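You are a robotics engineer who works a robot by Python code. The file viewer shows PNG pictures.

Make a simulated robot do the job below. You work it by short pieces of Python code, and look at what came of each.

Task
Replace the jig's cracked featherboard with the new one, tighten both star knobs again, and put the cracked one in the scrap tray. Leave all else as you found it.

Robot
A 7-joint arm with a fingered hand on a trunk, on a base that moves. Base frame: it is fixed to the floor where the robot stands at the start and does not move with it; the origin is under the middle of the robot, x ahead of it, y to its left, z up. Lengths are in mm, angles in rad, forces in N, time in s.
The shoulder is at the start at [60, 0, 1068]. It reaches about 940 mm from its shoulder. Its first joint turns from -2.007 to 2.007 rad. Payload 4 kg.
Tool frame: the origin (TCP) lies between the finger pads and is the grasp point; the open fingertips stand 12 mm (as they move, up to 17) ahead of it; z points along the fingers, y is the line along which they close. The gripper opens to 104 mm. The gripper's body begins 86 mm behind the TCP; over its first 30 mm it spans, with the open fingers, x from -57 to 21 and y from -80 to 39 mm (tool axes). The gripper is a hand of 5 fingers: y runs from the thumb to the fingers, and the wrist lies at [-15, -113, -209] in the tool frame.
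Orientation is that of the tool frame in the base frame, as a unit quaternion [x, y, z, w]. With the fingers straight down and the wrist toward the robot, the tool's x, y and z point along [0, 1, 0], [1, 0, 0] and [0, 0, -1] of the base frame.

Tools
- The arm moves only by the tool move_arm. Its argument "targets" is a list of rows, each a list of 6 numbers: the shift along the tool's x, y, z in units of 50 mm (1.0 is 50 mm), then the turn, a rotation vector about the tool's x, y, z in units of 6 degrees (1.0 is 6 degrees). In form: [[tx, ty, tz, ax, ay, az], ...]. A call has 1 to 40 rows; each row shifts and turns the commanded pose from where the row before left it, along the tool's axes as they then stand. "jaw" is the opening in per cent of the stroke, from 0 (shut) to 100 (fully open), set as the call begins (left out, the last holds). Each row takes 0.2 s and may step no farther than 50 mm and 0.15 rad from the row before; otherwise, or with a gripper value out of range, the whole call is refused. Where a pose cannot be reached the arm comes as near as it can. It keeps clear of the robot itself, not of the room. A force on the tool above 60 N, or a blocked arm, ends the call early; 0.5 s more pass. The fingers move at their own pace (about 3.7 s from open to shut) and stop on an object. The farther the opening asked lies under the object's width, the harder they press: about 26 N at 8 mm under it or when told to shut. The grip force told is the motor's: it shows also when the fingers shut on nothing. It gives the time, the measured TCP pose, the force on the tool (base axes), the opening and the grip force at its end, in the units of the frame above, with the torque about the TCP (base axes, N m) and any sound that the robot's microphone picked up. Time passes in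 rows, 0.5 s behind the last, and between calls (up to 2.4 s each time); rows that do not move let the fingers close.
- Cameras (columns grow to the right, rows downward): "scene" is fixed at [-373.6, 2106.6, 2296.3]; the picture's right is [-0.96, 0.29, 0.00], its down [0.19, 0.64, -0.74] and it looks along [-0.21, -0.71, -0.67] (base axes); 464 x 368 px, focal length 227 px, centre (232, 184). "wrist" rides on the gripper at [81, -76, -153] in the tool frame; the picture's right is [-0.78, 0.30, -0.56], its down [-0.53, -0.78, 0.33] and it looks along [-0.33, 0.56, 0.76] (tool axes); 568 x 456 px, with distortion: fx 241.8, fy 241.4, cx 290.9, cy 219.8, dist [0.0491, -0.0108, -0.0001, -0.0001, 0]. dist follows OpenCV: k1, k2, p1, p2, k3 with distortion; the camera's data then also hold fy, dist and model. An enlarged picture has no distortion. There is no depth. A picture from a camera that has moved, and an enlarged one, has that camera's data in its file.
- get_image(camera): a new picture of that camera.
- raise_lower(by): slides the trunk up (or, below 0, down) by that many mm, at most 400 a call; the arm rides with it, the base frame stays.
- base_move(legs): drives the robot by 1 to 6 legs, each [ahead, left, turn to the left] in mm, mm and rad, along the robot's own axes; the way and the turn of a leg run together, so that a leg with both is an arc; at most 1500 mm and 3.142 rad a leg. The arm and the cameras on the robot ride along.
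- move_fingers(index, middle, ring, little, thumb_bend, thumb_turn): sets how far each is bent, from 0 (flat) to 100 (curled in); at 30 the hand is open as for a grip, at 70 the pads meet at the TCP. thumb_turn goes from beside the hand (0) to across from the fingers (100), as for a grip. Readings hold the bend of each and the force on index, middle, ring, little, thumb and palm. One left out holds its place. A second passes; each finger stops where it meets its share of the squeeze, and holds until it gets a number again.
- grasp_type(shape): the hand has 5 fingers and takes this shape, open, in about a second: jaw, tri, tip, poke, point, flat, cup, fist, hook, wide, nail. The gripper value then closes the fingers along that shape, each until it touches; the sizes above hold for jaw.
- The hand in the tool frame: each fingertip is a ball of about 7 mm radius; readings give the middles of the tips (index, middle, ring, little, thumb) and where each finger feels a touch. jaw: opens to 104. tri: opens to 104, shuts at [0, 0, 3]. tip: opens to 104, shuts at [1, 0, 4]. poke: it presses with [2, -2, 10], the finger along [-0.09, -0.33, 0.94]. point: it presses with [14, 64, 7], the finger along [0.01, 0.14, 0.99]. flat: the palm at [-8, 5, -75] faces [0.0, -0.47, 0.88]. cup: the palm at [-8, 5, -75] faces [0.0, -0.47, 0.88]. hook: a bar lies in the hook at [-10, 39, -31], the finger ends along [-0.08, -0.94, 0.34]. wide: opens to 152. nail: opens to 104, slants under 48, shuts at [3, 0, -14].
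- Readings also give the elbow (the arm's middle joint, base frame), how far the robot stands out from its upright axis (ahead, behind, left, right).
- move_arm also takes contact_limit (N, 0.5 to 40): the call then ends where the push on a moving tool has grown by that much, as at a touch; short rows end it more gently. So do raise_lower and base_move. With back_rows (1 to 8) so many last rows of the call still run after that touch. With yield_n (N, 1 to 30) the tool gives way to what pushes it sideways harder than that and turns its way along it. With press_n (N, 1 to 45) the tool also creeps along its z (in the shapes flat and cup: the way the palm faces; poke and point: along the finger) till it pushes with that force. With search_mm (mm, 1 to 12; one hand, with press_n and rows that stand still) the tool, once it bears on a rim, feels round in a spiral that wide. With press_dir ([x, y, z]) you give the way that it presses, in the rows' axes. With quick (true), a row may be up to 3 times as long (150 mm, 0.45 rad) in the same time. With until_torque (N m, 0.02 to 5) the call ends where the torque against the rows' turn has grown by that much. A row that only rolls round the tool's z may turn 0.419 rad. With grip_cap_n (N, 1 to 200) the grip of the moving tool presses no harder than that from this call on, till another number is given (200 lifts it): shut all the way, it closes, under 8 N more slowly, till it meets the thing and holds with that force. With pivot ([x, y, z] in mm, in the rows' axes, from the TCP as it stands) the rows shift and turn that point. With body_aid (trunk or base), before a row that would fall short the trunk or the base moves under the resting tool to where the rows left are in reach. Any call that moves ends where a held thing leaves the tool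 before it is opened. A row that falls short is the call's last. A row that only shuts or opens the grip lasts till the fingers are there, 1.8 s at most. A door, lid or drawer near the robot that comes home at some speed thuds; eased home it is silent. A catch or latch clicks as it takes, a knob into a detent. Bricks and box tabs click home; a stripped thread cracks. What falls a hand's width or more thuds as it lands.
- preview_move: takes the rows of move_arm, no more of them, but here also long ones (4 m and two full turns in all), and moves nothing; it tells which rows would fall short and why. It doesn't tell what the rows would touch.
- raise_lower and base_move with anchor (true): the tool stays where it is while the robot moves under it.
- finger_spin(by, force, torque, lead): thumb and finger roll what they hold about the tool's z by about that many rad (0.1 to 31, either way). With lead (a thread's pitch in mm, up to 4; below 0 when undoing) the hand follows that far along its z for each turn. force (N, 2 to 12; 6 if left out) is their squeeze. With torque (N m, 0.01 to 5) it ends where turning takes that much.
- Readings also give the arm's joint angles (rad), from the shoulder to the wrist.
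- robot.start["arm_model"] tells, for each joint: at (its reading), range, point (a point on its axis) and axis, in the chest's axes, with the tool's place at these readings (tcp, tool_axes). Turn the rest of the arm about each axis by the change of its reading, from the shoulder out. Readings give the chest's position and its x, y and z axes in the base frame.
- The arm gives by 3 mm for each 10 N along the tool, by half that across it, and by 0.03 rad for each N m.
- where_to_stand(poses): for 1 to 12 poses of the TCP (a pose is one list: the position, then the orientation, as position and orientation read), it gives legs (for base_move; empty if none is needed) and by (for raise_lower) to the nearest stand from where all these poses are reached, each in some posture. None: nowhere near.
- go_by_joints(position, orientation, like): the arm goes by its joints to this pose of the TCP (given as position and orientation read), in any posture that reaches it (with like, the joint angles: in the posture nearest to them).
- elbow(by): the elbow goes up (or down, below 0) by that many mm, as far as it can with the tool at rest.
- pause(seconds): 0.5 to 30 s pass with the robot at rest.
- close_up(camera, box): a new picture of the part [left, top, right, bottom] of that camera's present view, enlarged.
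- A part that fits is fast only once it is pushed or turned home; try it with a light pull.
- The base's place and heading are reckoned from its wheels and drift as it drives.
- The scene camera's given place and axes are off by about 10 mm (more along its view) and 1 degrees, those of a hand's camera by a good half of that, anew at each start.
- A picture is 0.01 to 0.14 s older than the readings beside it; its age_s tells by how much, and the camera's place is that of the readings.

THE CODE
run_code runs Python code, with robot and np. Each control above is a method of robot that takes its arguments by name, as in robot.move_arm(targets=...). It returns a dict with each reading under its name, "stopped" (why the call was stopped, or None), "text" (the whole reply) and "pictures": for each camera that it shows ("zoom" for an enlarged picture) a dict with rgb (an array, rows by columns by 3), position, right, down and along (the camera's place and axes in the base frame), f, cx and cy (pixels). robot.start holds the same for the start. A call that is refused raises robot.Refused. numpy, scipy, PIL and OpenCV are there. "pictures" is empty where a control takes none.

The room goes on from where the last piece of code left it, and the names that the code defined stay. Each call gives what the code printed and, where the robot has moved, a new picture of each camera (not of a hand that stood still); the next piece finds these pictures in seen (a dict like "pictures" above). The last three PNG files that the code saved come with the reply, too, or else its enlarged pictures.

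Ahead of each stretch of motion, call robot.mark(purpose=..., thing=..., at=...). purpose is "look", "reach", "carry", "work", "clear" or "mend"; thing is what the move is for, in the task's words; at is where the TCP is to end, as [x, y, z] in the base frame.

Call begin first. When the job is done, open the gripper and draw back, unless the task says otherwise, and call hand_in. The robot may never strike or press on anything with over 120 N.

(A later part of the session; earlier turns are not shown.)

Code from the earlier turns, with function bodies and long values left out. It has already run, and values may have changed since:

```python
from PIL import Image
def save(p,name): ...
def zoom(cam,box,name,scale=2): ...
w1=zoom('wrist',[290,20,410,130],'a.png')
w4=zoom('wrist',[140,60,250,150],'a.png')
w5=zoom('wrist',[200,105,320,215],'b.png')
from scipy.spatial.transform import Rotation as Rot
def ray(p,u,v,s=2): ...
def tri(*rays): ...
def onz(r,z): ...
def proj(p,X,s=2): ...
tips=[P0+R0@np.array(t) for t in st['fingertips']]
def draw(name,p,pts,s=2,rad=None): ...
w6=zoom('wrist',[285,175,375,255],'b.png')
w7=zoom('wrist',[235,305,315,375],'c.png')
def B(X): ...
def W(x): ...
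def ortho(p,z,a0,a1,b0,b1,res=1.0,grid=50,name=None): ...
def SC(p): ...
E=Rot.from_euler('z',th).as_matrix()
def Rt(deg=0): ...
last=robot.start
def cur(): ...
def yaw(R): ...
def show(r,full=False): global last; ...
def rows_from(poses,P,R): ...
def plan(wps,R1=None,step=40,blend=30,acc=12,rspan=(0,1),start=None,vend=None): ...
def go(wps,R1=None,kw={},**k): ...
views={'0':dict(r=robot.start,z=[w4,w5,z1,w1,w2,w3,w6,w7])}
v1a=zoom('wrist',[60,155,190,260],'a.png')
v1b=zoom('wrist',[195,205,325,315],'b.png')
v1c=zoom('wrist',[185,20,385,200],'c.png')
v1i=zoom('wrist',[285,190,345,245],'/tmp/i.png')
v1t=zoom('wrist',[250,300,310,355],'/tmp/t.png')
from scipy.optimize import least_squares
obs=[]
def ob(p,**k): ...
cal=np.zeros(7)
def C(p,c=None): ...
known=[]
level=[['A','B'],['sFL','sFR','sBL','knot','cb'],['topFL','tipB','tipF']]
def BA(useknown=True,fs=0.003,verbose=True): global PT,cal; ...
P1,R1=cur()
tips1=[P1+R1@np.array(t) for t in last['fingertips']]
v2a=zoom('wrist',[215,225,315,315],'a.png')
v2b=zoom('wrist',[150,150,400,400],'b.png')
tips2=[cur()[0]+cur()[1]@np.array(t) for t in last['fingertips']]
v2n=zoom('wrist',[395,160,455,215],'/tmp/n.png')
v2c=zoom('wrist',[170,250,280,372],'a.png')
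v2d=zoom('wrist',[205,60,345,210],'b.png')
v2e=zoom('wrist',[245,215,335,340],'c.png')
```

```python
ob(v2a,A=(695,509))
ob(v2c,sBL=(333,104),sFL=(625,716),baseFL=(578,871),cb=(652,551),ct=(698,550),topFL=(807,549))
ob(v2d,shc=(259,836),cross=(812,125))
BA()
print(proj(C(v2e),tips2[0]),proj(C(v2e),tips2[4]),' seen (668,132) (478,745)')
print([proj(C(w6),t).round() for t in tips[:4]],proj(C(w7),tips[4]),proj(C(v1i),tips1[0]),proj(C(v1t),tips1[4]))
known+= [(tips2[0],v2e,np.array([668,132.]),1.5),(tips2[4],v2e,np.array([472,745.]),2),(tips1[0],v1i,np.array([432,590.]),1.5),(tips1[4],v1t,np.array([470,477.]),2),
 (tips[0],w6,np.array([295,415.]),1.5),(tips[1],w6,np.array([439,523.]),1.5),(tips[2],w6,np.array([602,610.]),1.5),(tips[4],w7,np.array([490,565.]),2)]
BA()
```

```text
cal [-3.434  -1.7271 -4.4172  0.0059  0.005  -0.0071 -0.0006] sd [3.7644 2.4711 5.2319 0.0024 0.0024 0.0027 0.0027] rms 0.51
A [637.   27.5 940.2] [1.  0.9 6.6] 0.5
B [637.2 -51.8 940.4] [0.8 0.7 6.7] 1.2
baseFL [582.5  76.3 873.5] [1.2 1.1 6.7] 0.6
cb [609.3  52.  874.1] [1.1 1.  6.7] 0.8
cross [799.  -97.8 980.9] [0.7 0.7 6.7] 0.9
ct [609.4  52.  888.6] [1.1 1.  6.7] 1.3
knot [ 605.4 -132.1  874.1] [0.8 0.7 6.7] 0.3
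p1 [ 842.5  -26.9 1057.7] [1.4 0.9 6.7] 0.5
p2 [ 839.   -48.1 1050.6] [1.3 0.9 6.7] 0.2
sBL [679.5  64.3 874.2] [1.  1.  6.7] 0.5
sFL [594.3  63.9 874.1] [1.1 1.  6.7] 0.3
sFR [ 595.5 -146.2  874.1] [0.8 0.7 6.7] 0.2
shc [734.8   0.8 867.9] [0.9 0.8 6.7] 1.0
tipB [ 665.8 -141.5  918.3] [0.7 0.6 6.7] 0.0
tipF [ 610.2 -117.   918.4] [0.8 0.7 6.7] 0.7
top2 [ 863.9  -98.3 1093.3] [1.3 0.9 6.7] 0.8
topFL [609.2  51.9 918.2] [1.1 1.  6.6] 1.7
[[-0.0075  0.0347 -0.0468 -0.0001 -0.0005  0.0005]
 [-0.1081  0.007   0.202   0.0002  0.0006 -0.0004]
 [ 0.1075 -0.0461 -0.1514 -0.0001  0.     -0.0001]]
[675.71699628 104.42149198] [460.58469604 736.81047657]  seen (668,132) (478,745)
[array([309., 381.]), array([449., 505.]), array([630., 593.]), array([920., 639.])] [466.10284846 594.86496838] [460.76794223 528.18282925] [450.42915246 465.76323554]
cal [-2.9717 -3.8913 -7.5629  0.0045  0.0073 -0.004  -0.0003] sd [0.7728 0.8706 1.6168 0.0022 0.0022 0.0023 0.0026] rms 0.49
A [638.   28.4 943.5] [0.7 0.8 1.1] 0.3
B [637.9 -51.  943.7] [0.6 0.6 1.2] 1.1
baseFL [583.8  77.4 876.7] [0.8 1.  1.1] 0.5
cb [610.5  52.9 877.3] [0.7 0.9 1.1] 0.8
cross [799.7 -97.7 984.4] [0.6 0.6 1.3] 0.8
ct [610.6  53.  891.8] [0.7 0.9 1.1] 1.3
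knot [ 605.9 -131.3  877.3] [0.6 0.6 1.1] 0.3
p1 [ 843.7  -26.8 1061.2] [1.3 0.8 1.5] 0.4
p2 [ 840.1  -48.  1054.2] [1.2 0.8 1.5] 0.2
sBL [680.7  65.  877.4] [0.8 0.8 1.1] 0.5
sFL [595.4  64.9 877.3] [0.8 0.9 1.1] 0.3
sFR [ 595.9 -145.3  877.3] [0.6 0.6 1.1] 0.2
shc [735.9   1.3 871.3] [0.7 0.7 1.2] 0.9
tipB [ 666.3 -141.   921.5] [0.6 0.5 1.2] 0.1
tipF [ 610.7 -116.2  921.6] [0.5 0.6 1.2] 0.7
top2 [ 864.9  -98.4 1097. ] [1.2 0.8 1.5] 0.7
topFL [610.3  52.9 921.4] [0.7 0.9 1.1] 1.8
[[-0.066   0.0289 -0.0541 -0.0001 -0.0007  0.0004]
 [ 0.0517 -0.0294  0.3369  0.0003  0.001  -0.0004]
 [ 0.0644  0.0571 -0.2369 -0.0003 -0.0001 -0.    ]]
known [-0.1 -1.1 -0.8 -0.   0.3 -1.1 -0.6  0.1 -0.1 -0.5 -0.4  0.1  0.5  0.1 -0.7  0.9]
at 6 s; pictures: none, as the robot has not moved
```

```python
SA=np.array([637.7,28.0]); SB=np.array([637.7,-51.4])
go([[*SA,937]],Rt(-54),kw=dict(jaw=52),step=10,acc=5)
v3a=zoom('wrist',[245,215,335,340],'a.png')
robot.mark(purpose='work',thing='star knob',at=W([*SA,940]).tolist())
r=show(robot.finger_spin(by=-3.0,force=8,lead=-1.25),True)
v3b=zoom('wrist',[245,215,335,340],'b.png')
```

```text
t 7.9 P [638.   26.9 935.7] yaw -53.86 zaxis [ 0.0035 -0.0072 -1.    ] F [0.9 0.4 0.3] T [0.   0.02 0.01] w 53.1 g 0.0 ff [0.0, 0.0, 0.0, 0.0, 0.0, 0.1] stop None
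   joints allow a turn about the tool's z of [1.571, -3.316]
t 29.9 P [640.   31.1 937.5] yaw -1.74 zaxis [ 0.0145 -0.0139 -0.9998] F [-0.3  0.6 -0.2] T [ 0.01  0.02 -0.01] w 39.7 g 0.1 ff [0.0, 0.0, 0.0, 0.1, 0.0, 0.0] stop None
clock: 29.9
position: [624.4, -143.8, 937.5]
orientation: [0.806, 0.591, -0.001, 0.01]
ft_force: [-0.1, 0.6, -0.2]
mean force: [0.15, 0.54, -0.24]
wrist_torque: [0.02, 0.02, -0.01]
width: 39.7
grip_force: 0.1
shape: tip
bend: [54.0, 93.0, 97.0, 97.0, 54.0, 100.0]
finger forces: [0.0, 0.0, 0.0, 0.1, 0.0, 0.0]
fingertips: [[-0.1, 27.1, 4.7], [-7.8, -2.7, -48.8], [-24.5, -6.6, -57.7], [-35.3, -8.5, -63.6], [-0.3, -28.9, 2.7]]
joint angles: [0.358, 0.576, 0.122, 1.663, -0.379, 0.258, 0.358]
elbow: [237.6, -66.2, 1362.3]
trunk travel left (down, up): [-647.0, 343.0]
robot x, y, heading: [-0.7, -0.2, -0.003]
stands out: [676.0, 276.0, 276.0, 276.0]
chest position: [1.8, -1.0, 1067.2]
chest axes: [[1.0, 0.0, -0.0016], [0.0, 1.0, -0.0001], [0.0016, 0.0001, 1.0]]
fingers rolled: -3.002
strokes: 3
at 30 s; pictures: scene, wrist, a.png, b.png
```

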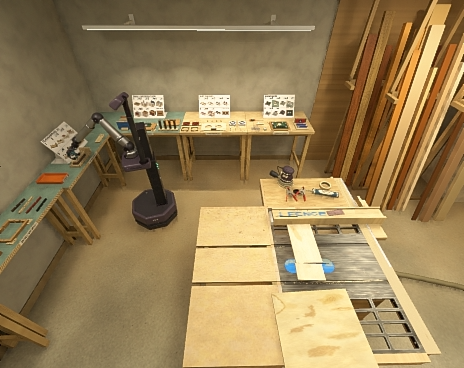

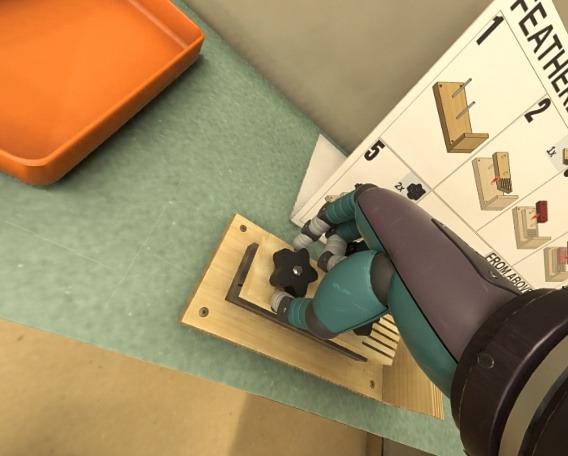

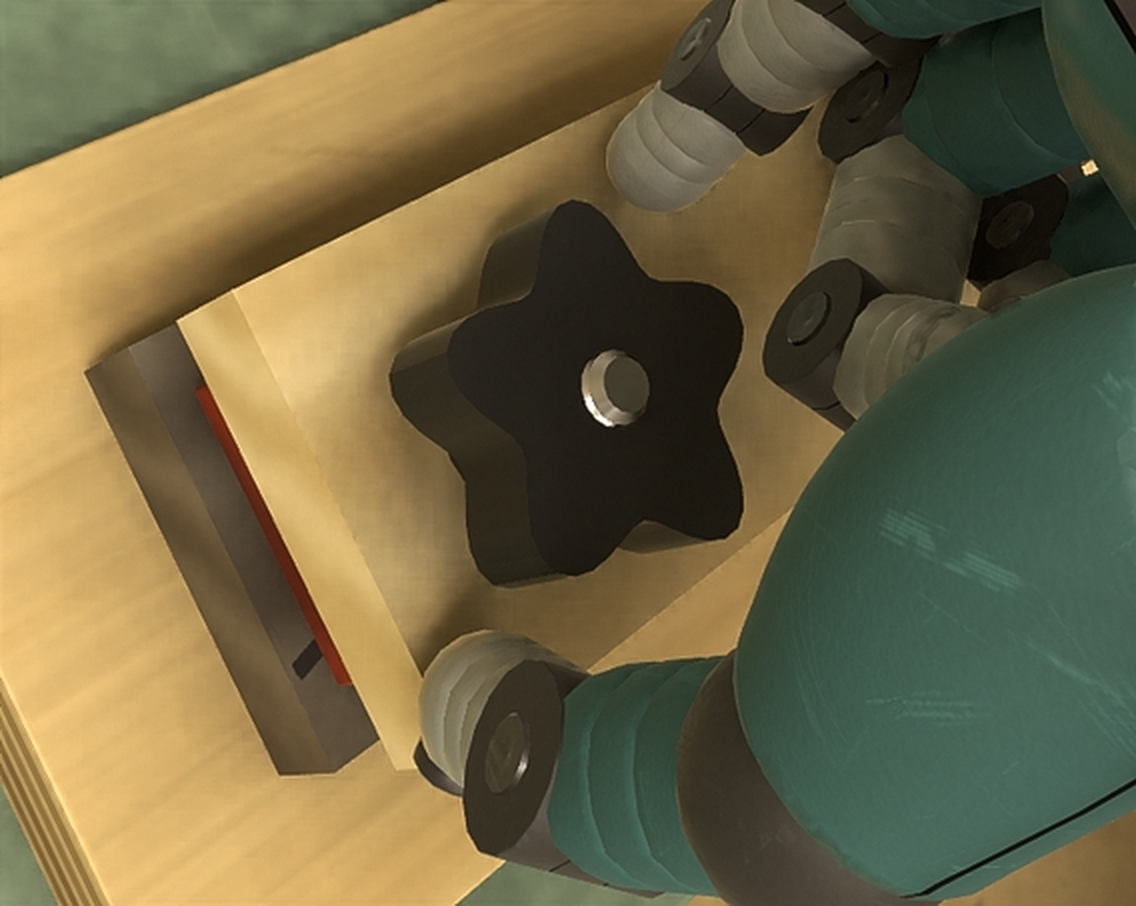

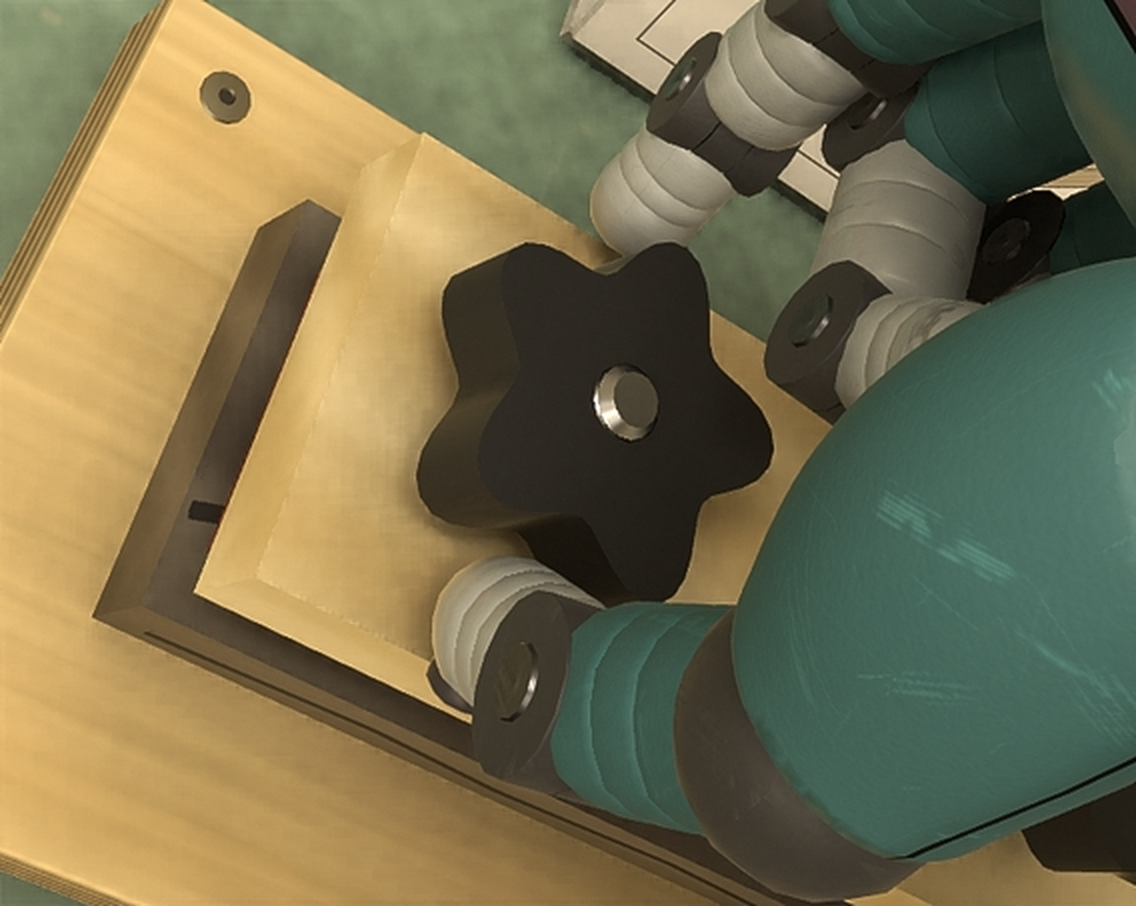

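```python
v3c=zoom('wrist',[280,255,315,287],'b.png')
v3d=zoom('wrist',[175,205,300,330],'c.png')
ob(v3a,A=(626,385),cb=(279,774),ct=(335,772))
ob(v3b,A=(636,398),sBL=(225,97),cb=(92,616),topFL=(257,578),shc=(636,38))
BA()
ims=[]
for p in (v3a,v3b):
    ortho(C(p),941,605,670,-5,60,0.12,10,'/tmp/o.png'); ims.append(np.array(Image.open('/tmp/o.png')))
Image.fromarray(np.hstack(ims)).save('a.png')
Image.open('b.png').save('b2.png');Image.open('c.png').save('c2.png')
```

```text
cal [-3.908  -5.02   -8.3267  0.0028  0.0108 -0.0014 -0.0001] sd [0.6713 0.6988 1.0934 0.002  0.0019 0.0017 0.0024] rms 0.55
A [639.2  28.7 943.7] [0.4 0.4 1. ] 0.9
B [638.9 -50.8 943.9] [0.4 0.4 1. ] 1.0
baseFL [585.1  77.8 876.9] [0.5 0.5 1. ] 0.3
cb [611.8  53.3 877.4] [0.4 0.5 1. ] 1.0
cross [800.7 -98.1 984.9] [0.5 0.5 1.1] 0.8
ct [611.8  53.3 892.1] [0.5 0.5 1. ] 1.4
knot [ 606.5 -131.2  877.4] [0.5 0.4 1. ] 0.1
p1 [ 845.2  -27.1 1061.7] [1.1 0.6 1.2] 0.3
p2 [ 841.4  -48.5 1054.7] [1.1 0.6 1.2] 0.1
sBL [682.1  65.1 877.5] [0.5 0.4 1. ] 0.6
sFL [596.8  65.3 877.5] [0.5 0.5 1. ] 0.3
sFR [ 596.5 -145.2  877.5] [0.5 0.4 1. ] 0.3
shc [737.1   1.1 871.4] [0.4 0.4 1.1] 1.6
tipB [ 666.9 -141.   921.8] [0.5 0.4 1. ] 0.2
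tipF [ 611.4 -116.   921.9] [0.4 0.4 1. ] 0.6
top2 [ 866.1  -98.9 1097.7] [1.1 0.7 1.2] 0.6
topFL [611.5  53.3 921.7] [0.4 0.4 1. ] 1.6
[[-0.1396  0.0452 -0.0751 -0.0002 -0.0014  0.0003]
 [ 0.1636 -0.1066  0.6781  0.0004  0.0013 -0.0004]
 [-0.1548  0.019  -0.1042  0.0001  0.0002  0.0003]
 [ 0.3151  0.1365 -0.1582 -0.0004  0.0003 -0.0002]
 [-0.1332 -0.1461 -0.0553  0.0003 -0.0004 -0.0001]]
known [-0.  -0.6 -0.5  0.2  0.3 -0.6 -0.3  0.3 -0.  -0.1 -0.4  0.6  0.5  0.5 -0.4  1.1]
at 30 s; pictures: a.png, b2.png, c2.png
```

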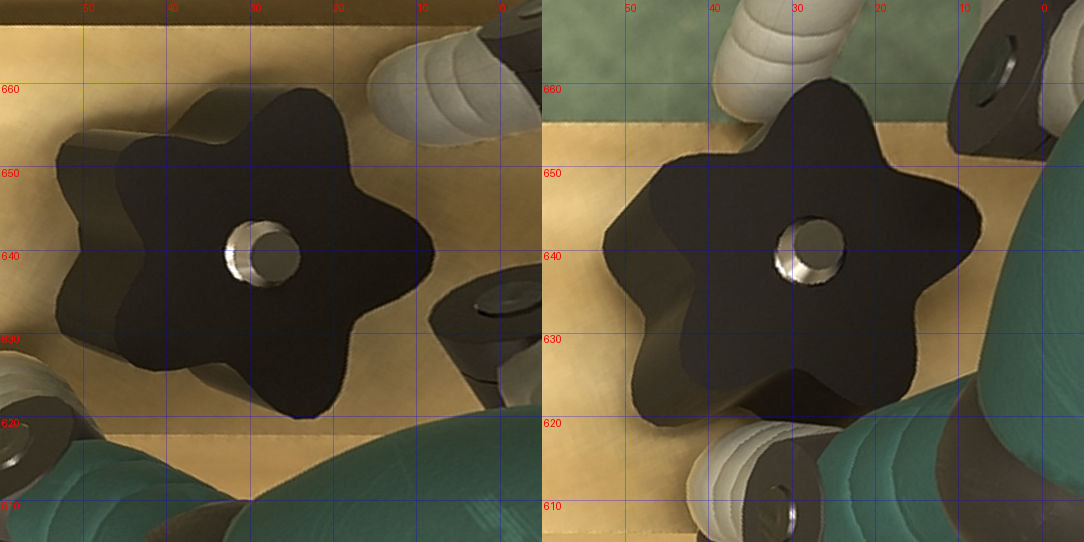

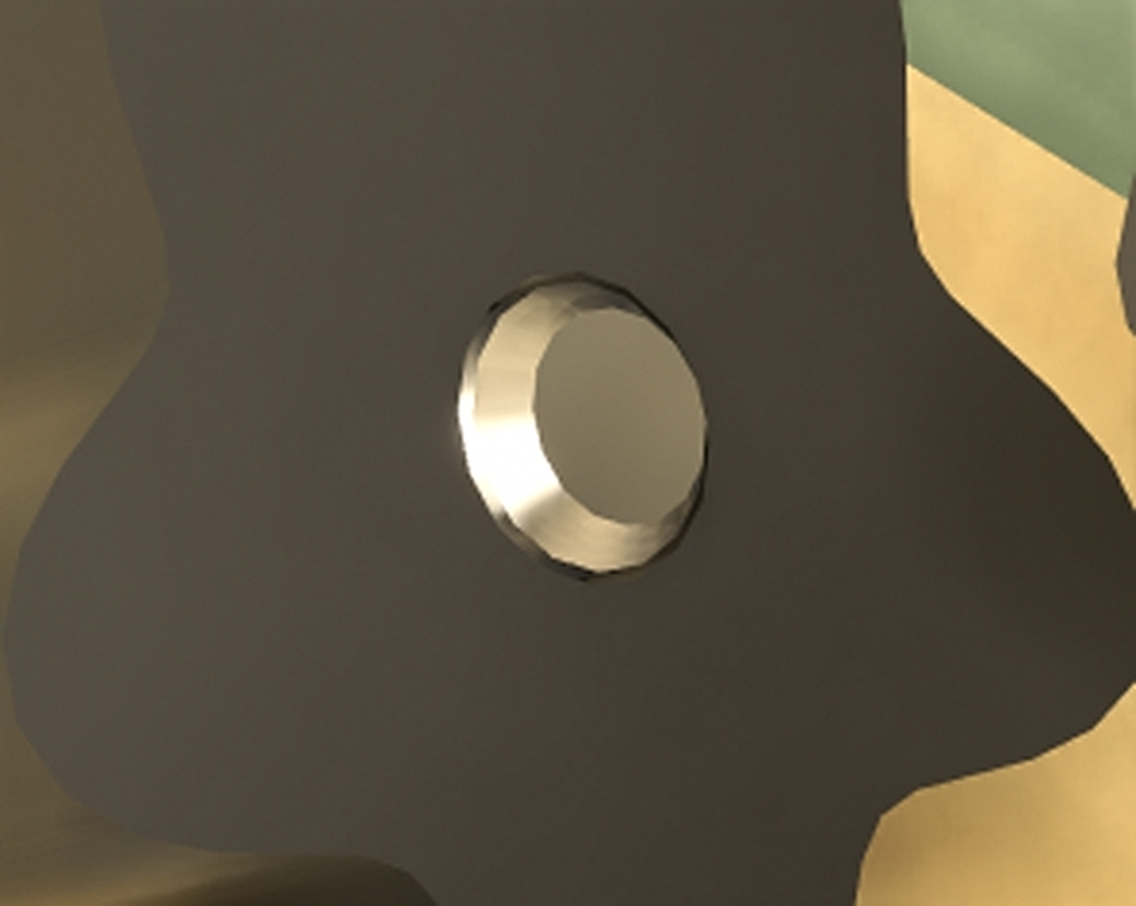

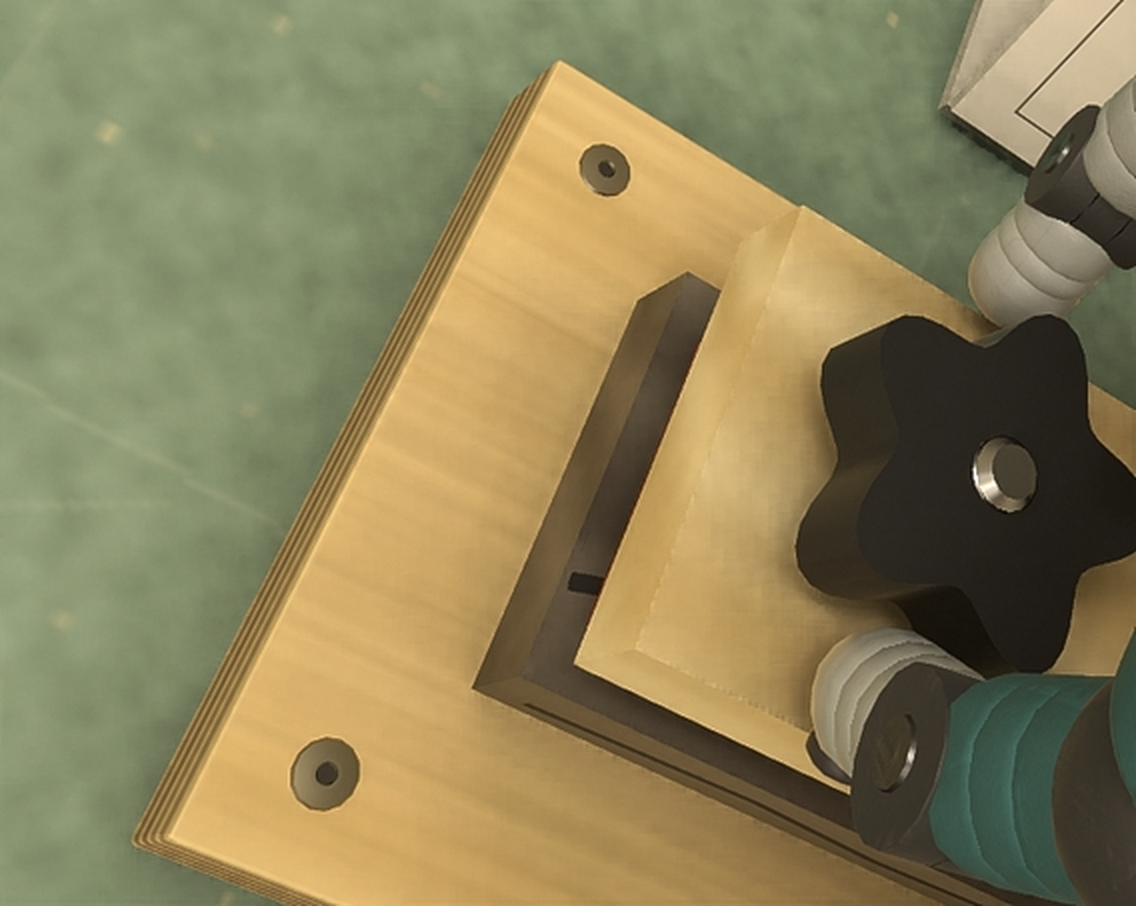

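```python
print(v3b['position'],v3d['position'],v3b['along'],v3d['along'])
r=robot.get_image(camera='wrist'); print(r['text'])
# nominal camera mount from the logged views
ts=[];Rs=[]
for rr,p in [(robot.start,w4),(views['1']['r'],v1a),(views['2']['r'],v2a),(last,v3b)]:
    R=Rot.from_quat(rr['orientation']).as_matrix(); ts.append(R.T@(p['position']-rr['position'])); Rs.append(R.T@np.array([p['right'],p['down'],p['along']]).T)
print(np.array(ts)); tM=np.mean(ts,0); RM=Rot.from_matrix(Rs).mean().as_matrix()
print([Rot.from_matrix(RM.T@x).as_rotvec().round(4) for x in Rs])
ob(v3d,sFL=(325,773),baseFL=(168,839),shc=(1015,112))
```

```text
[ 574.   -42.8 1086.7] [ 574.   -42.8 1086.7] [ 0.4369 -0.5005 -0.7474] [ 0.4369 -0.5005 -0.7474]
taken
[[  80.98514393  -76.61485607 -151.90648535]
 [  81.29910272  -77.55356792 -152.4       ]
 [  80.36122678  -76.6968588  -151.54248606]
 [  79.15066195  -76.18860841 -151.43404063]]
[array([ 0.0017, -0.0003, -0.0006]), array([-0.0009, -0.0034, -0.0003]), array([-0.0005,  0.0017,  0.0015]), array([-0.0003,  0.002 , -0.0006])]
at 30 s; pictures: none, as the robot has not moved
```

```python
ts=[];Rs=[]
for rr in [robot.start,views['1']['r'],views['2']['r'],last]:
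    if 'wrist' not in rr['pictures']: continue
    p=rr['pictures']['wrist']
    R=Rot.from_quat(rr['orientation']).as_matrix(); ts.append(R.T@(p['position']-rr['position'])); Rs.append(R.T@np.array([p['right'],p['down'],p['along']]).T)
print(np.array(ts)); tM=np.mean(ts,0); RM=Rot.from_matrix(Rs).mean().as_matrix()
print([Rot.from_matrix(RM.T@x).as_rotvec().round(4) for x in Rs])
def toolpose(p):
    R=Rot.from_matrix(np.array([p['right'],p['down'],p['along']]).T@RM.T).as_matrix(); return p['position']-R@tM,R
def pp(p):
    P,R=toolpose(p); print('rest P',B(P),'yaw %.2f'%yaw(R),'zaxis',(R[:,2]@E).round(4))
for p in (w4,v1a,views['1']['full'],v2a,v2c,v3a,v3b,v3d): pp(p)
print(views['1']['r']['pictures'].keys())
```

```text
[[  80.98514393  -76.61485607 -151.90648535]]
[array([-0., -0.,  0.])]
rest P [ 423.3 -226.5 1093.4] yaw 15.75 zaxis [-0.001  -0.0017 -1.    ]
rest P [ 587.6  -87.3 1032.1] yaw -8.12 zaxis [-0.0032  0.0023 -1.    ]
rest P [ 587.6  -87.3 1032.1] yaw -8.12 zaxis [-0.0032  0.0023 -1.    ]
rest P [638.1  24.4 962.8] yaw -54.17 zaxis [-0.0026  0.0029 -1.    ]
rest P [638.1  24.4 962.8] yaw -54.17 zaxis [-0.0026  0.0029 -1.    ]
rest P [638.2  26.9 935.3] yaw -53.92 zaxis [ 0.0064 -0.0053 -1.    ]
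rest P [640.1  28.7 937.2] yaw -1.85 zaxis [ 0.0142 -0.0162 -0.9998]
rest P [640.1  28.7 937.2] yaw -1.85 zaxis [ 0.0142 -0.0162 -0.9998]
dict_keys([])
at 30 s; pictures: none, as the robot has not moved
```

```python
def rest(pr=False):
    p=robot.get_image(camera='wrist')['pictures']['wrist']
    if pr: pp(p)
    return toolpose(p)
def ease(total,vmax,acc):
    for n in range(1,39):
        k=np.arange(n); v=np.minimum(np.minimum((k+.6)*acc,(n-k-.4)*acc),vmax)
        if v.sum()>=abs(total): return np.cumsum(v)/v.sum()
    raise Exception('long')
def swing_rows(x,y1,vmax=0.25,start=None):
    """turn about the vertical to yaw y1, ending upright at bench point x"""
    P,R=rest() if start is None else start
    y0=yaw(R); err=Rot.from_matrix(R@Rt(y0).T).as_rotvec()
    f=ease(np.radians(y1-y0),vmax,0.09)
    return rows_from([(P+(W(x)-P)*g,Rot.from_rotvec(err*(1-g)).as_matrix()@Rt(y0+(y1-y0)*fi)) for fi,g in zip(f,np.clip(f*2,0,1))],P,R)
def turn_rows(deg,dz,vmax=0.2):
    d=np.diff(np.r_[0,ease(np.radians(deg),vmax,0.07)])
    return [[0,0,float(-dz*x/50),0,0,float(-deg*x/6)] for x in d]
Z=[0]*6
BA(verbose=False); SA=B(PT['A'])[:2]; SB=B(PT['B'])[:2]; print(SA,SB)
rows=[Z]+swing_rows([*SA,938.5],-115)
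print(robot.preview_move(targets=rows)['text'][:200])
print(robot.preview_move(targets=[[0,0,0,0,0,113/6]]+turn_rows(216,.75))['text'][:300])
```

```text
cal [-3.9369 -5.1229 -8.423   0.0026  0.0108 -0.0012 -0.0001] sd [0.6638 0.6829 1.0799 0.002  0.0018 0.0017 0.0024] rms 0.54
known [-0.  -0.6 -0.5  0.2  0.3 -0.6 -0.3  0.3 -0.  -0.  -0.4  0.6  0.5  0.5 -0.4  1.1]
[639.3  28.7] [638.9 -50.7]
every row is in reach
fingertips at the last pose, as now bent (base frame): [[607.0, -166.0, 934.0], [621.0, -138.0, 986.0], [610.0, -124.0, 996.0], [603.0, -116.0, 1001.0], [643.0, -124.0, 935.0]]
every row is in reach
fingertips at the last pose, as now bent (base frame): [[628.0, -119.0, 932.0], [633.0, -148.0, 985.0], [649.0, -153.0, 995.0], [660.0, -155.0, 1000.0], [624.0, -173.0, 934.0]]
at 30 s; pictures: scene, wrist
```

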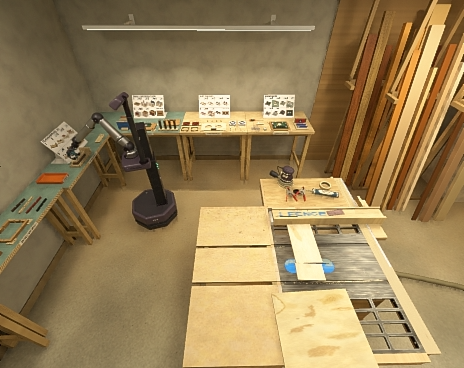

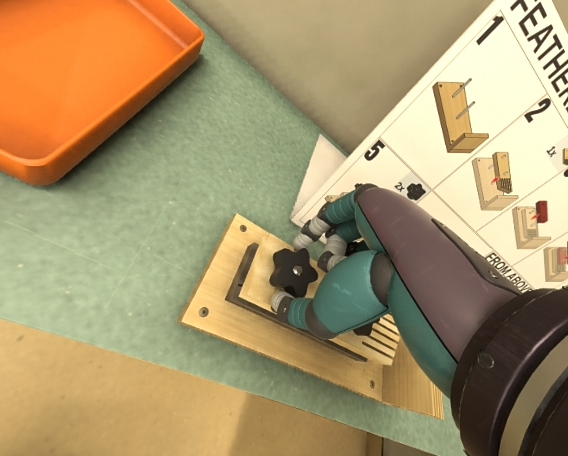

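```python
robot.mark(purpose='work',thing='star knob',at=W([*SA,940]).tolist())
try:
    show(robot.move_arm(targets=rows,jaw=50))
    rest(True)
    v4a=zoom('wrist',[245,215,335,340],'a.png')
    v4b=zoom('wrist',[150,150,400,400],'b.png')
    print(last['joint angles'],last['elbow'])
except robot.Refused as e: print(e)
```

```text
t 33.3 P [639.1  29.9 939. ] yaw -115.11 zaxis [ 0.002  -0.0002 -1.    ] F [-0.6 -0.4 -0.2] T [ 0.    0.   -0.03] w 51.0 g 0.1 ff [0.1, 0.1, 0.1, 0.0, 0.0, 0.1] stop None
   joints allow a turn about the tool's z of [0.524, -4.363]
rest P [639.7  30.1 939.2] yaw -115.15 zaxis [ 0.0025  0.0008 -1.    ]
[-0.187, 1.072, -0.651, 0.892, -0.009, 1.597, 2.03] [362.4, 55.1, 1236.8]
at 33 s; pictures: scene, wrist, a.png, b.png
```

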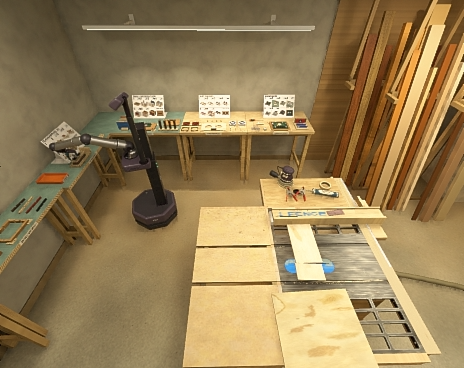

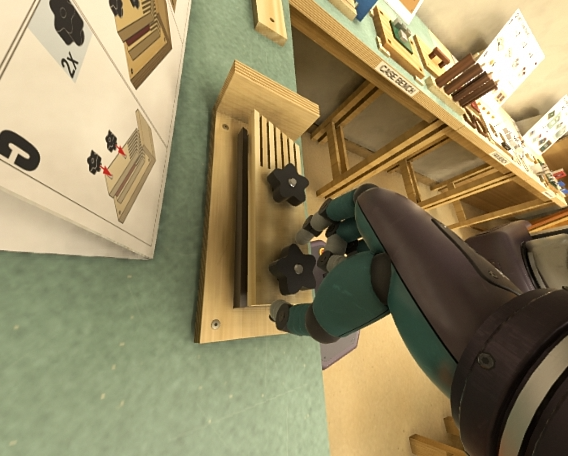

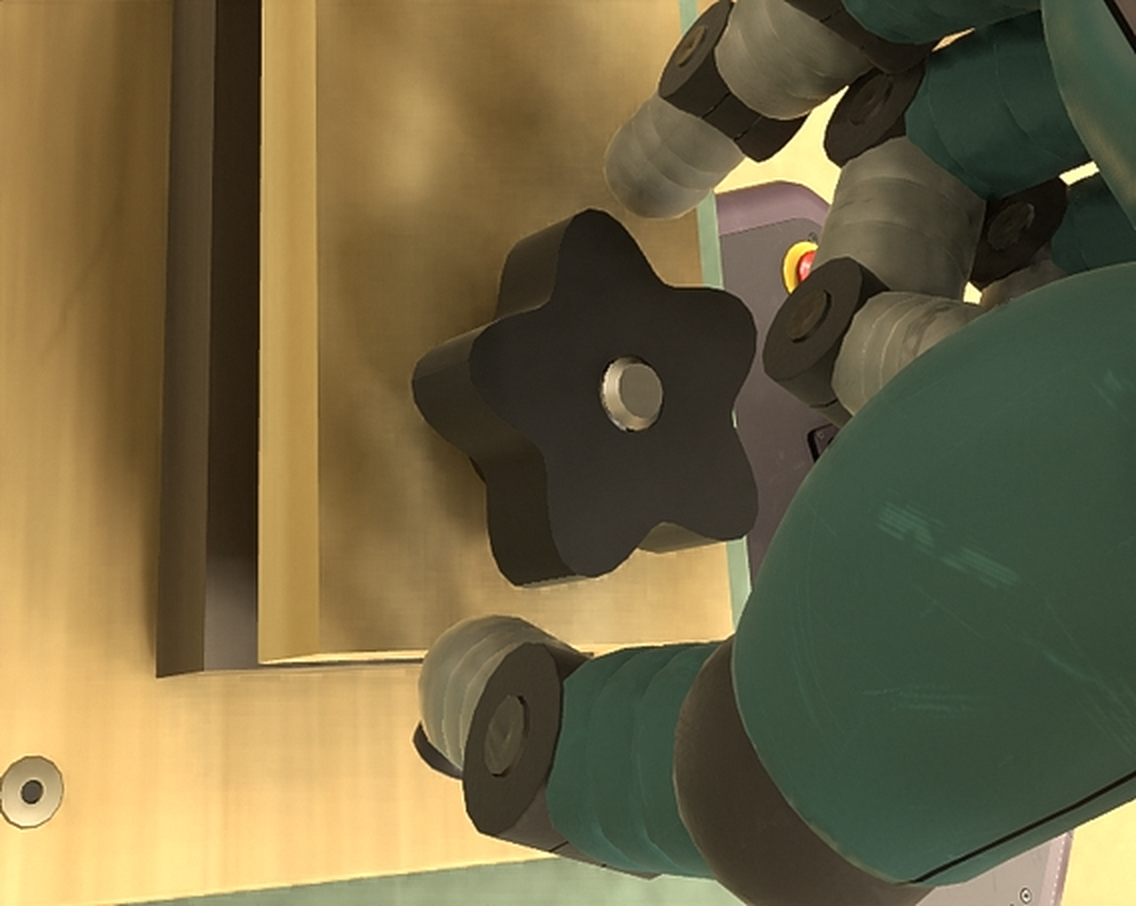

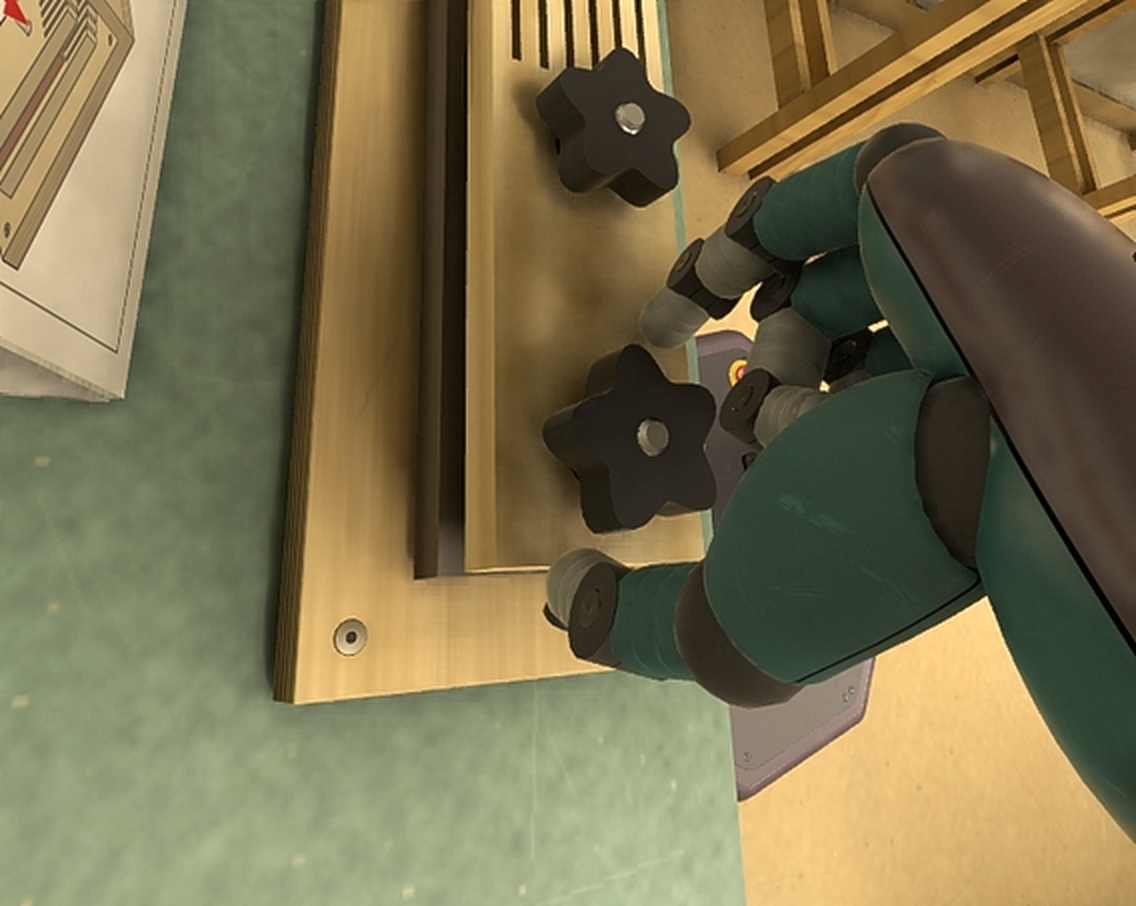

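```python
v4n=zoom('wrist',[240,0,310,55],'/tmp/n.png')
ob(v4a,A=(640,390),sBL=(31,792)); ob(v4b,B=(632,114),shc=(117,352))
BA(verbose=False); SA=B(PT['A'])[:2]; SB=B(PT['B'])[:2]; print(SA,SB,PT['A'][2])
show(robot.move_arm(targets=[Z],jaw=20,grip_cap_n=8)); print(last['fingertips'])
v4c=zoom('wrist',[245,215,335,340],'a.png')
show(robot.move_arm(targets=turn_rows(216,.75))); print(last['fingertips'],last['joint angles'])
rest(True)
v5a=zoom('wrist',[245,215,335,340],'b.png')
v5b=zoom('wrist',[150,150,400,400],'c.png')
```

```text
cal [-4.1496 -5.3326 -9.9517  0.0022  0.0111 -0.0004 -0.0012] sd [0.635  0.5691 0.9512 0.0018 0.0017 0.0015 0.0024] rms 0.55
known [ 0.  -0.6 -0.3 -0.   0.4 -0.6 -0.1  0.  -0.   0.1 -0.4  0.7  0.4  0.5 -0.2  0.8]
[638.9  29.7] [638.6 -49.9] 944.5911675640332
t 34.5 P [641.   31.7 938.4] yaw -114.96 zaxis [ 0.002  -0.0002 -1.    ] F [ 1.   1.2 -0.5] T [-0.    0.01 -0.05] w 31.3 g 8.1 ff [5.0, 0.0, 0.1, 0.0, 6.8, 0.0] stop None
   mean force [0.78, 1.19, 0.3]
   touch [[0.7, 16.2, 4.4], None, None, None, [-1.3, -20.0, 2.7]]
   joints allow a turn about the tool's z of [0.524, -4.363]
[[-0.2, 20.1, 4.3], [-7.6, -3.3, -53.5], [-25.5, -6.8, -61.0], [-36.1, -6.8, -65.2], [-0.3, -25.4, 2.7]]
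t 39.4 P [641.1  29.2 937.9] yaw 101.16 zaxis [ 0.0063 -0.0005 -1.    ] F [-4.9 -1.4  1.8] T [ 0.02 -0.   -0.04] w 31.0 g 8.3 ff [6.4, 0.0, 0.1, 0.0, 7.1, 0.0] stop None
   touch [[0.9, 15.4, 3.6], None, None, None, [1.3, -19.6, 3.4]]
   joints allow a turn about the tool's z of [4.189, -0.698]
[[0.7, 20.5, 4.4], [-8.0, -2.6, -58.7], [-25.7, -4.8, -65.9], [-37.0, -5.1, -69.7], [1.6, -25.0, 2.8]] [0.845, 1.232, 1.15, 0.906, -0.396, 1.461, -1.6]
rest P [640.1  27.7 939.1] yaw 100.99 zaxis [ 0.0072  0.0021 -1.    ]
at 39 s; pictures: scene, wrist, a.png, b.png, c.png
```

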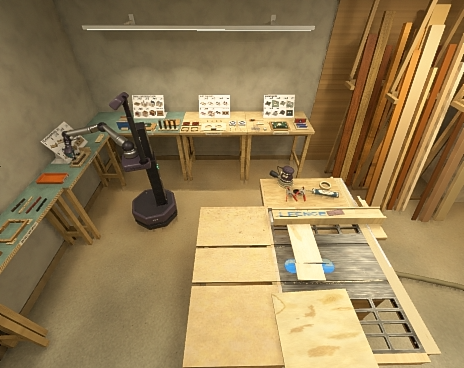

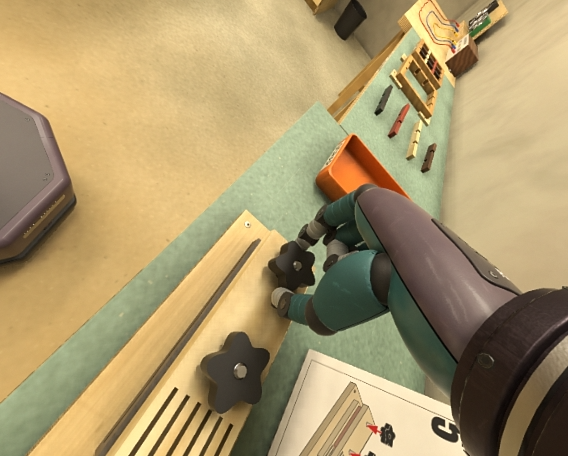

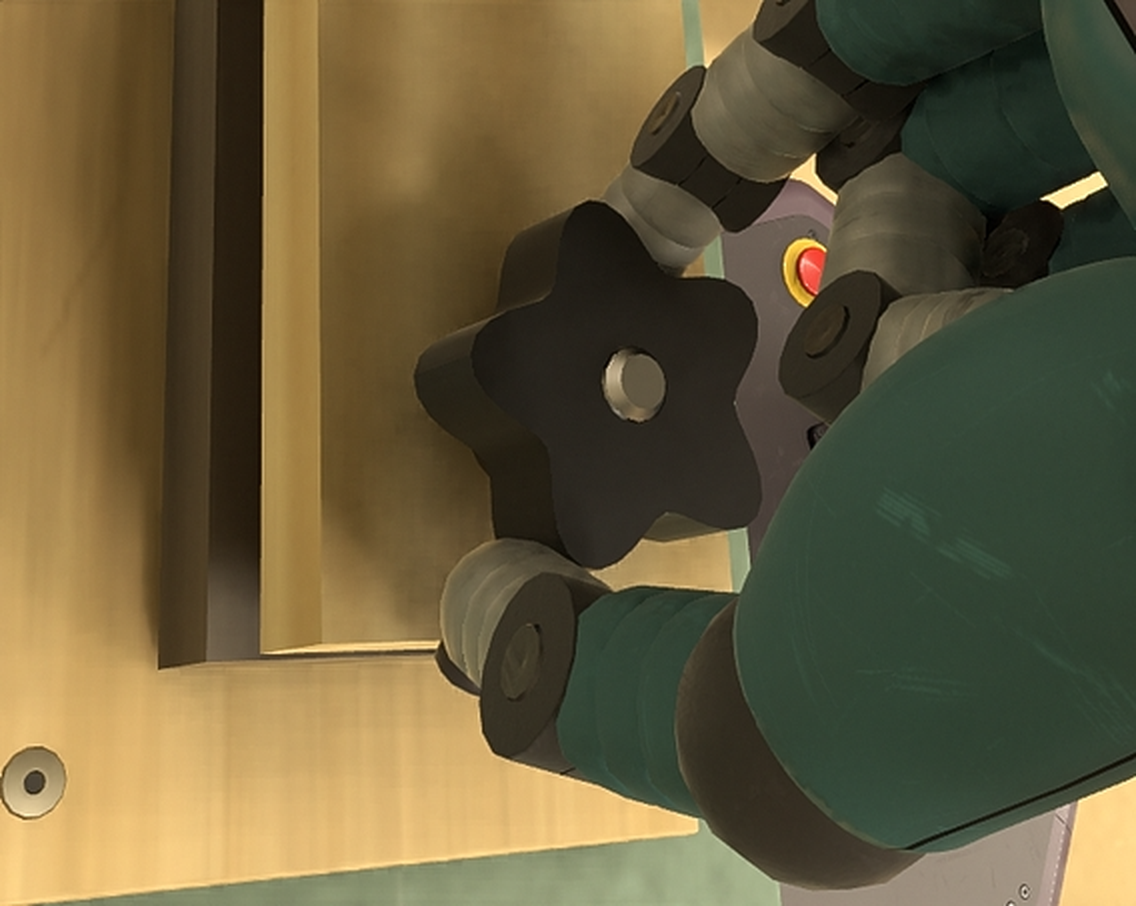

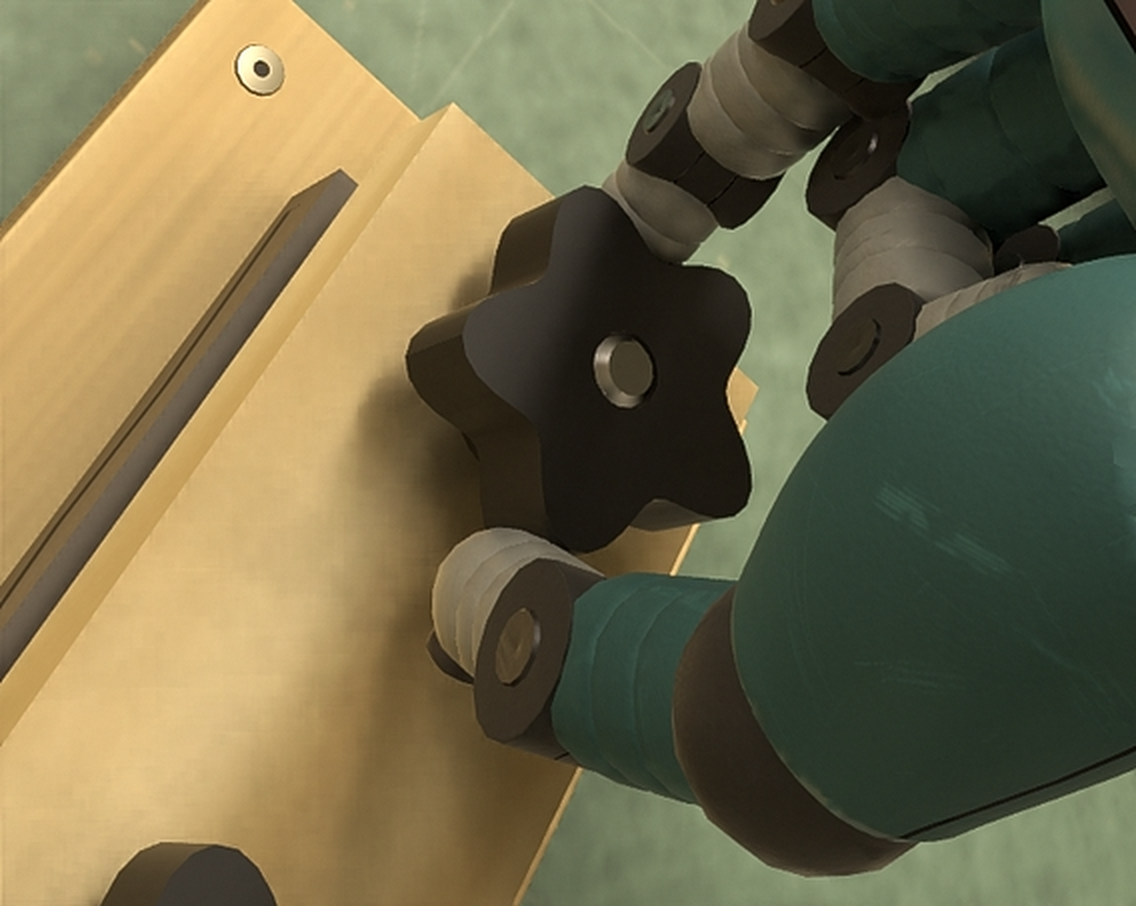

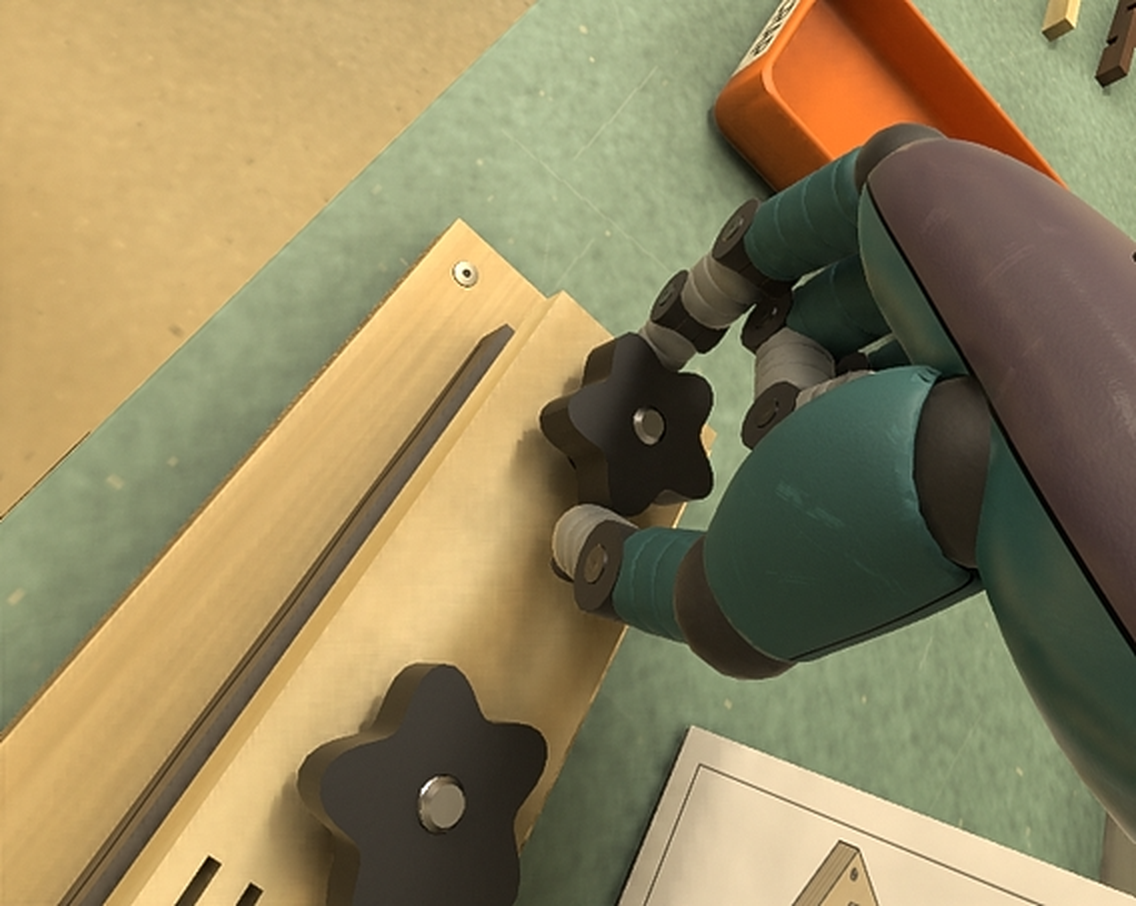

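```python
ob(v5a,A=(630,367),sFL=(260,69),topFL=(453,102),ct=(339,168)); ob(v5b,B=(447,803),shc=(699,764),baseFL=(459,218))
BA(verbose=False); SA=B(PT['A'])[:2]; SB=B(PT['B'])[:2]; print(SA,SB,PT['A'][2])
def rel_swing(deg,d,vmax=0.25):
    """turn by deg about the tool axis while shifting by d (bench axes)"""
    R=Rt(yaw(cur()[1])); f=ease(np.radians(deg),vmax,0.09)
    return rows_from([(W(d)*g,Rot.from_euler('z',deg*g,degrees=True).as_matrix()@R) for g in f],np.zeros(3),R)
def undo_stroke(d=(0,0,-1.5),pull=1.5,back=-216):
    r=show(robot.move_arm(targets=[Z]+rel_swing(back,d),jaw=50))
    if r['stopped']: return r
    r=show(robot.move_arm(targets=[Z],jaw=20,grip_cap_n=8))
    if r['stopped']: return r
    r=show(robot.move_arm(targets=turn_rows(216,.75+pull)))
    return r
_show=show
def show(r,full=False):
    global last
    last=r; P,R=cur()
    print('t',r['clock'],'P',B(P),'yaw %.1f'%yaw(R),'tilt',(R[:,2]@E)[:2].round(3),'F',B(r.get('mean force',r['ft_force'])),'T',(np.array(r['wrist_torque'])@E).round(2),'w',r['width'],'g',r['grip_force'],'ff',r['finger forces'],'stop',r['stopped'])
    if full: print(r['text'])
    else:
        for k in r:
            if k not in robot.start and k not in('mean force',"joints allow a turn about the tool's z of"): print('     ',k,r[k])
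    return r
undo_stroke((-1.0,0.3,0)); a=zoom('wrist',[245,215,335,340],'a.png')
undo_stroke(); b=zoom('wrist',[245,215,335,340],'b.png')
```

```text
cal [ -3.8949  -5.5248 -10.2867   0.0011   0.01    -0.0003  -0.0019] sd [0.5806 0.4456 0.8271 0.0014 0.0014 0.0013 0.0021] rms 0.55
known [-0.  -0.6 -0.4 -0.1  0.3 -0.6 -0.1 -0.1 -0.   0.1 -0.4  0.6  0.4  0.5 -0.2  0.6]
[638.7  29.8] [638.4 -49.8] 944.6668827275342
t 46.1 P [641.5  29.5 939.1] yaw -114.9 tilt [0.002 0.002] F [0.6 0.1 0.3] T [0.01 0.04 0.  ] w 53.3 g 0.2 ff [0.0, 0.0, 0.0, 0.0, 0.1, 0.0] stop None
t 47.5 P [640.5  30.3 938.4] yaw -115.0 tilt [0.002 0.002] F [0.  1.1 0.2] T [ 0.03  0.02 -0.06] w 33.4 g 3.4 ff [2.8, 0.1, 0.0, 0.1, 3.3, 0.0] stop None
      touch [[2.9, 16.6, 4.1], None, None, None, [-0.3, -20.2, 2.9]]
t 52.4 P [638.4  29.  939.3] yaw 100.9 tilt [0.006 0.001] F [-3.2 -0.9  0.4] T [ 0.01  0.01 -0.05] w 31.1 g 7.9 ff [6.9, 0.0, 0.0, 0.1, 7.6, 0.1] stop None
      touch [[-0.1, 16.4, 3.3], None, None, None, [-1.6, -18.9, 2.7]]
t 57.5 P [638.7  29.7 939.4] yaw -115.1 tilt [ 0.006 -0.   ] F [ 0.8 -0.5 -0.6] T [-0.01 -0.01 -0.02] w 52.1 g 0.0 ff [0.1, 0.0, 0.1, 0.0, 0.0, 0.0] stop None
t 58.9 P [638.9  30.3 939.6] yaw -115.1 tilt [ 0.004 -0.   ] F [0.7 1.3 0.2] T [0.03 0.02 0.  ] w 32.5 g 6.6 ff [2.2, 0.0, 0.0, 0.1, 4.6, 0.1] stop None
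      touch [[2.1, 16.8, 3.8], None, None, None, [-0.8, -20.5, 3.8]]
t 63.9 P [638.3  27.7 940.6] yaw 101.0 tilt [-0.001 -0.002] F [-3.8 -1.7  0.3] T [-0.03  0.01 -0.02] w 31.2 g 8.3 ff [6.6, 0.0, 0.0, 0.0, 7.2, 0.0] stop None
      touch [[-0.9, 16.7, 2.6], None, None, None, [-0.5, -19.2, 2.6]]
at 64 s; pictures: scene, wrist, a.png, b.png
```

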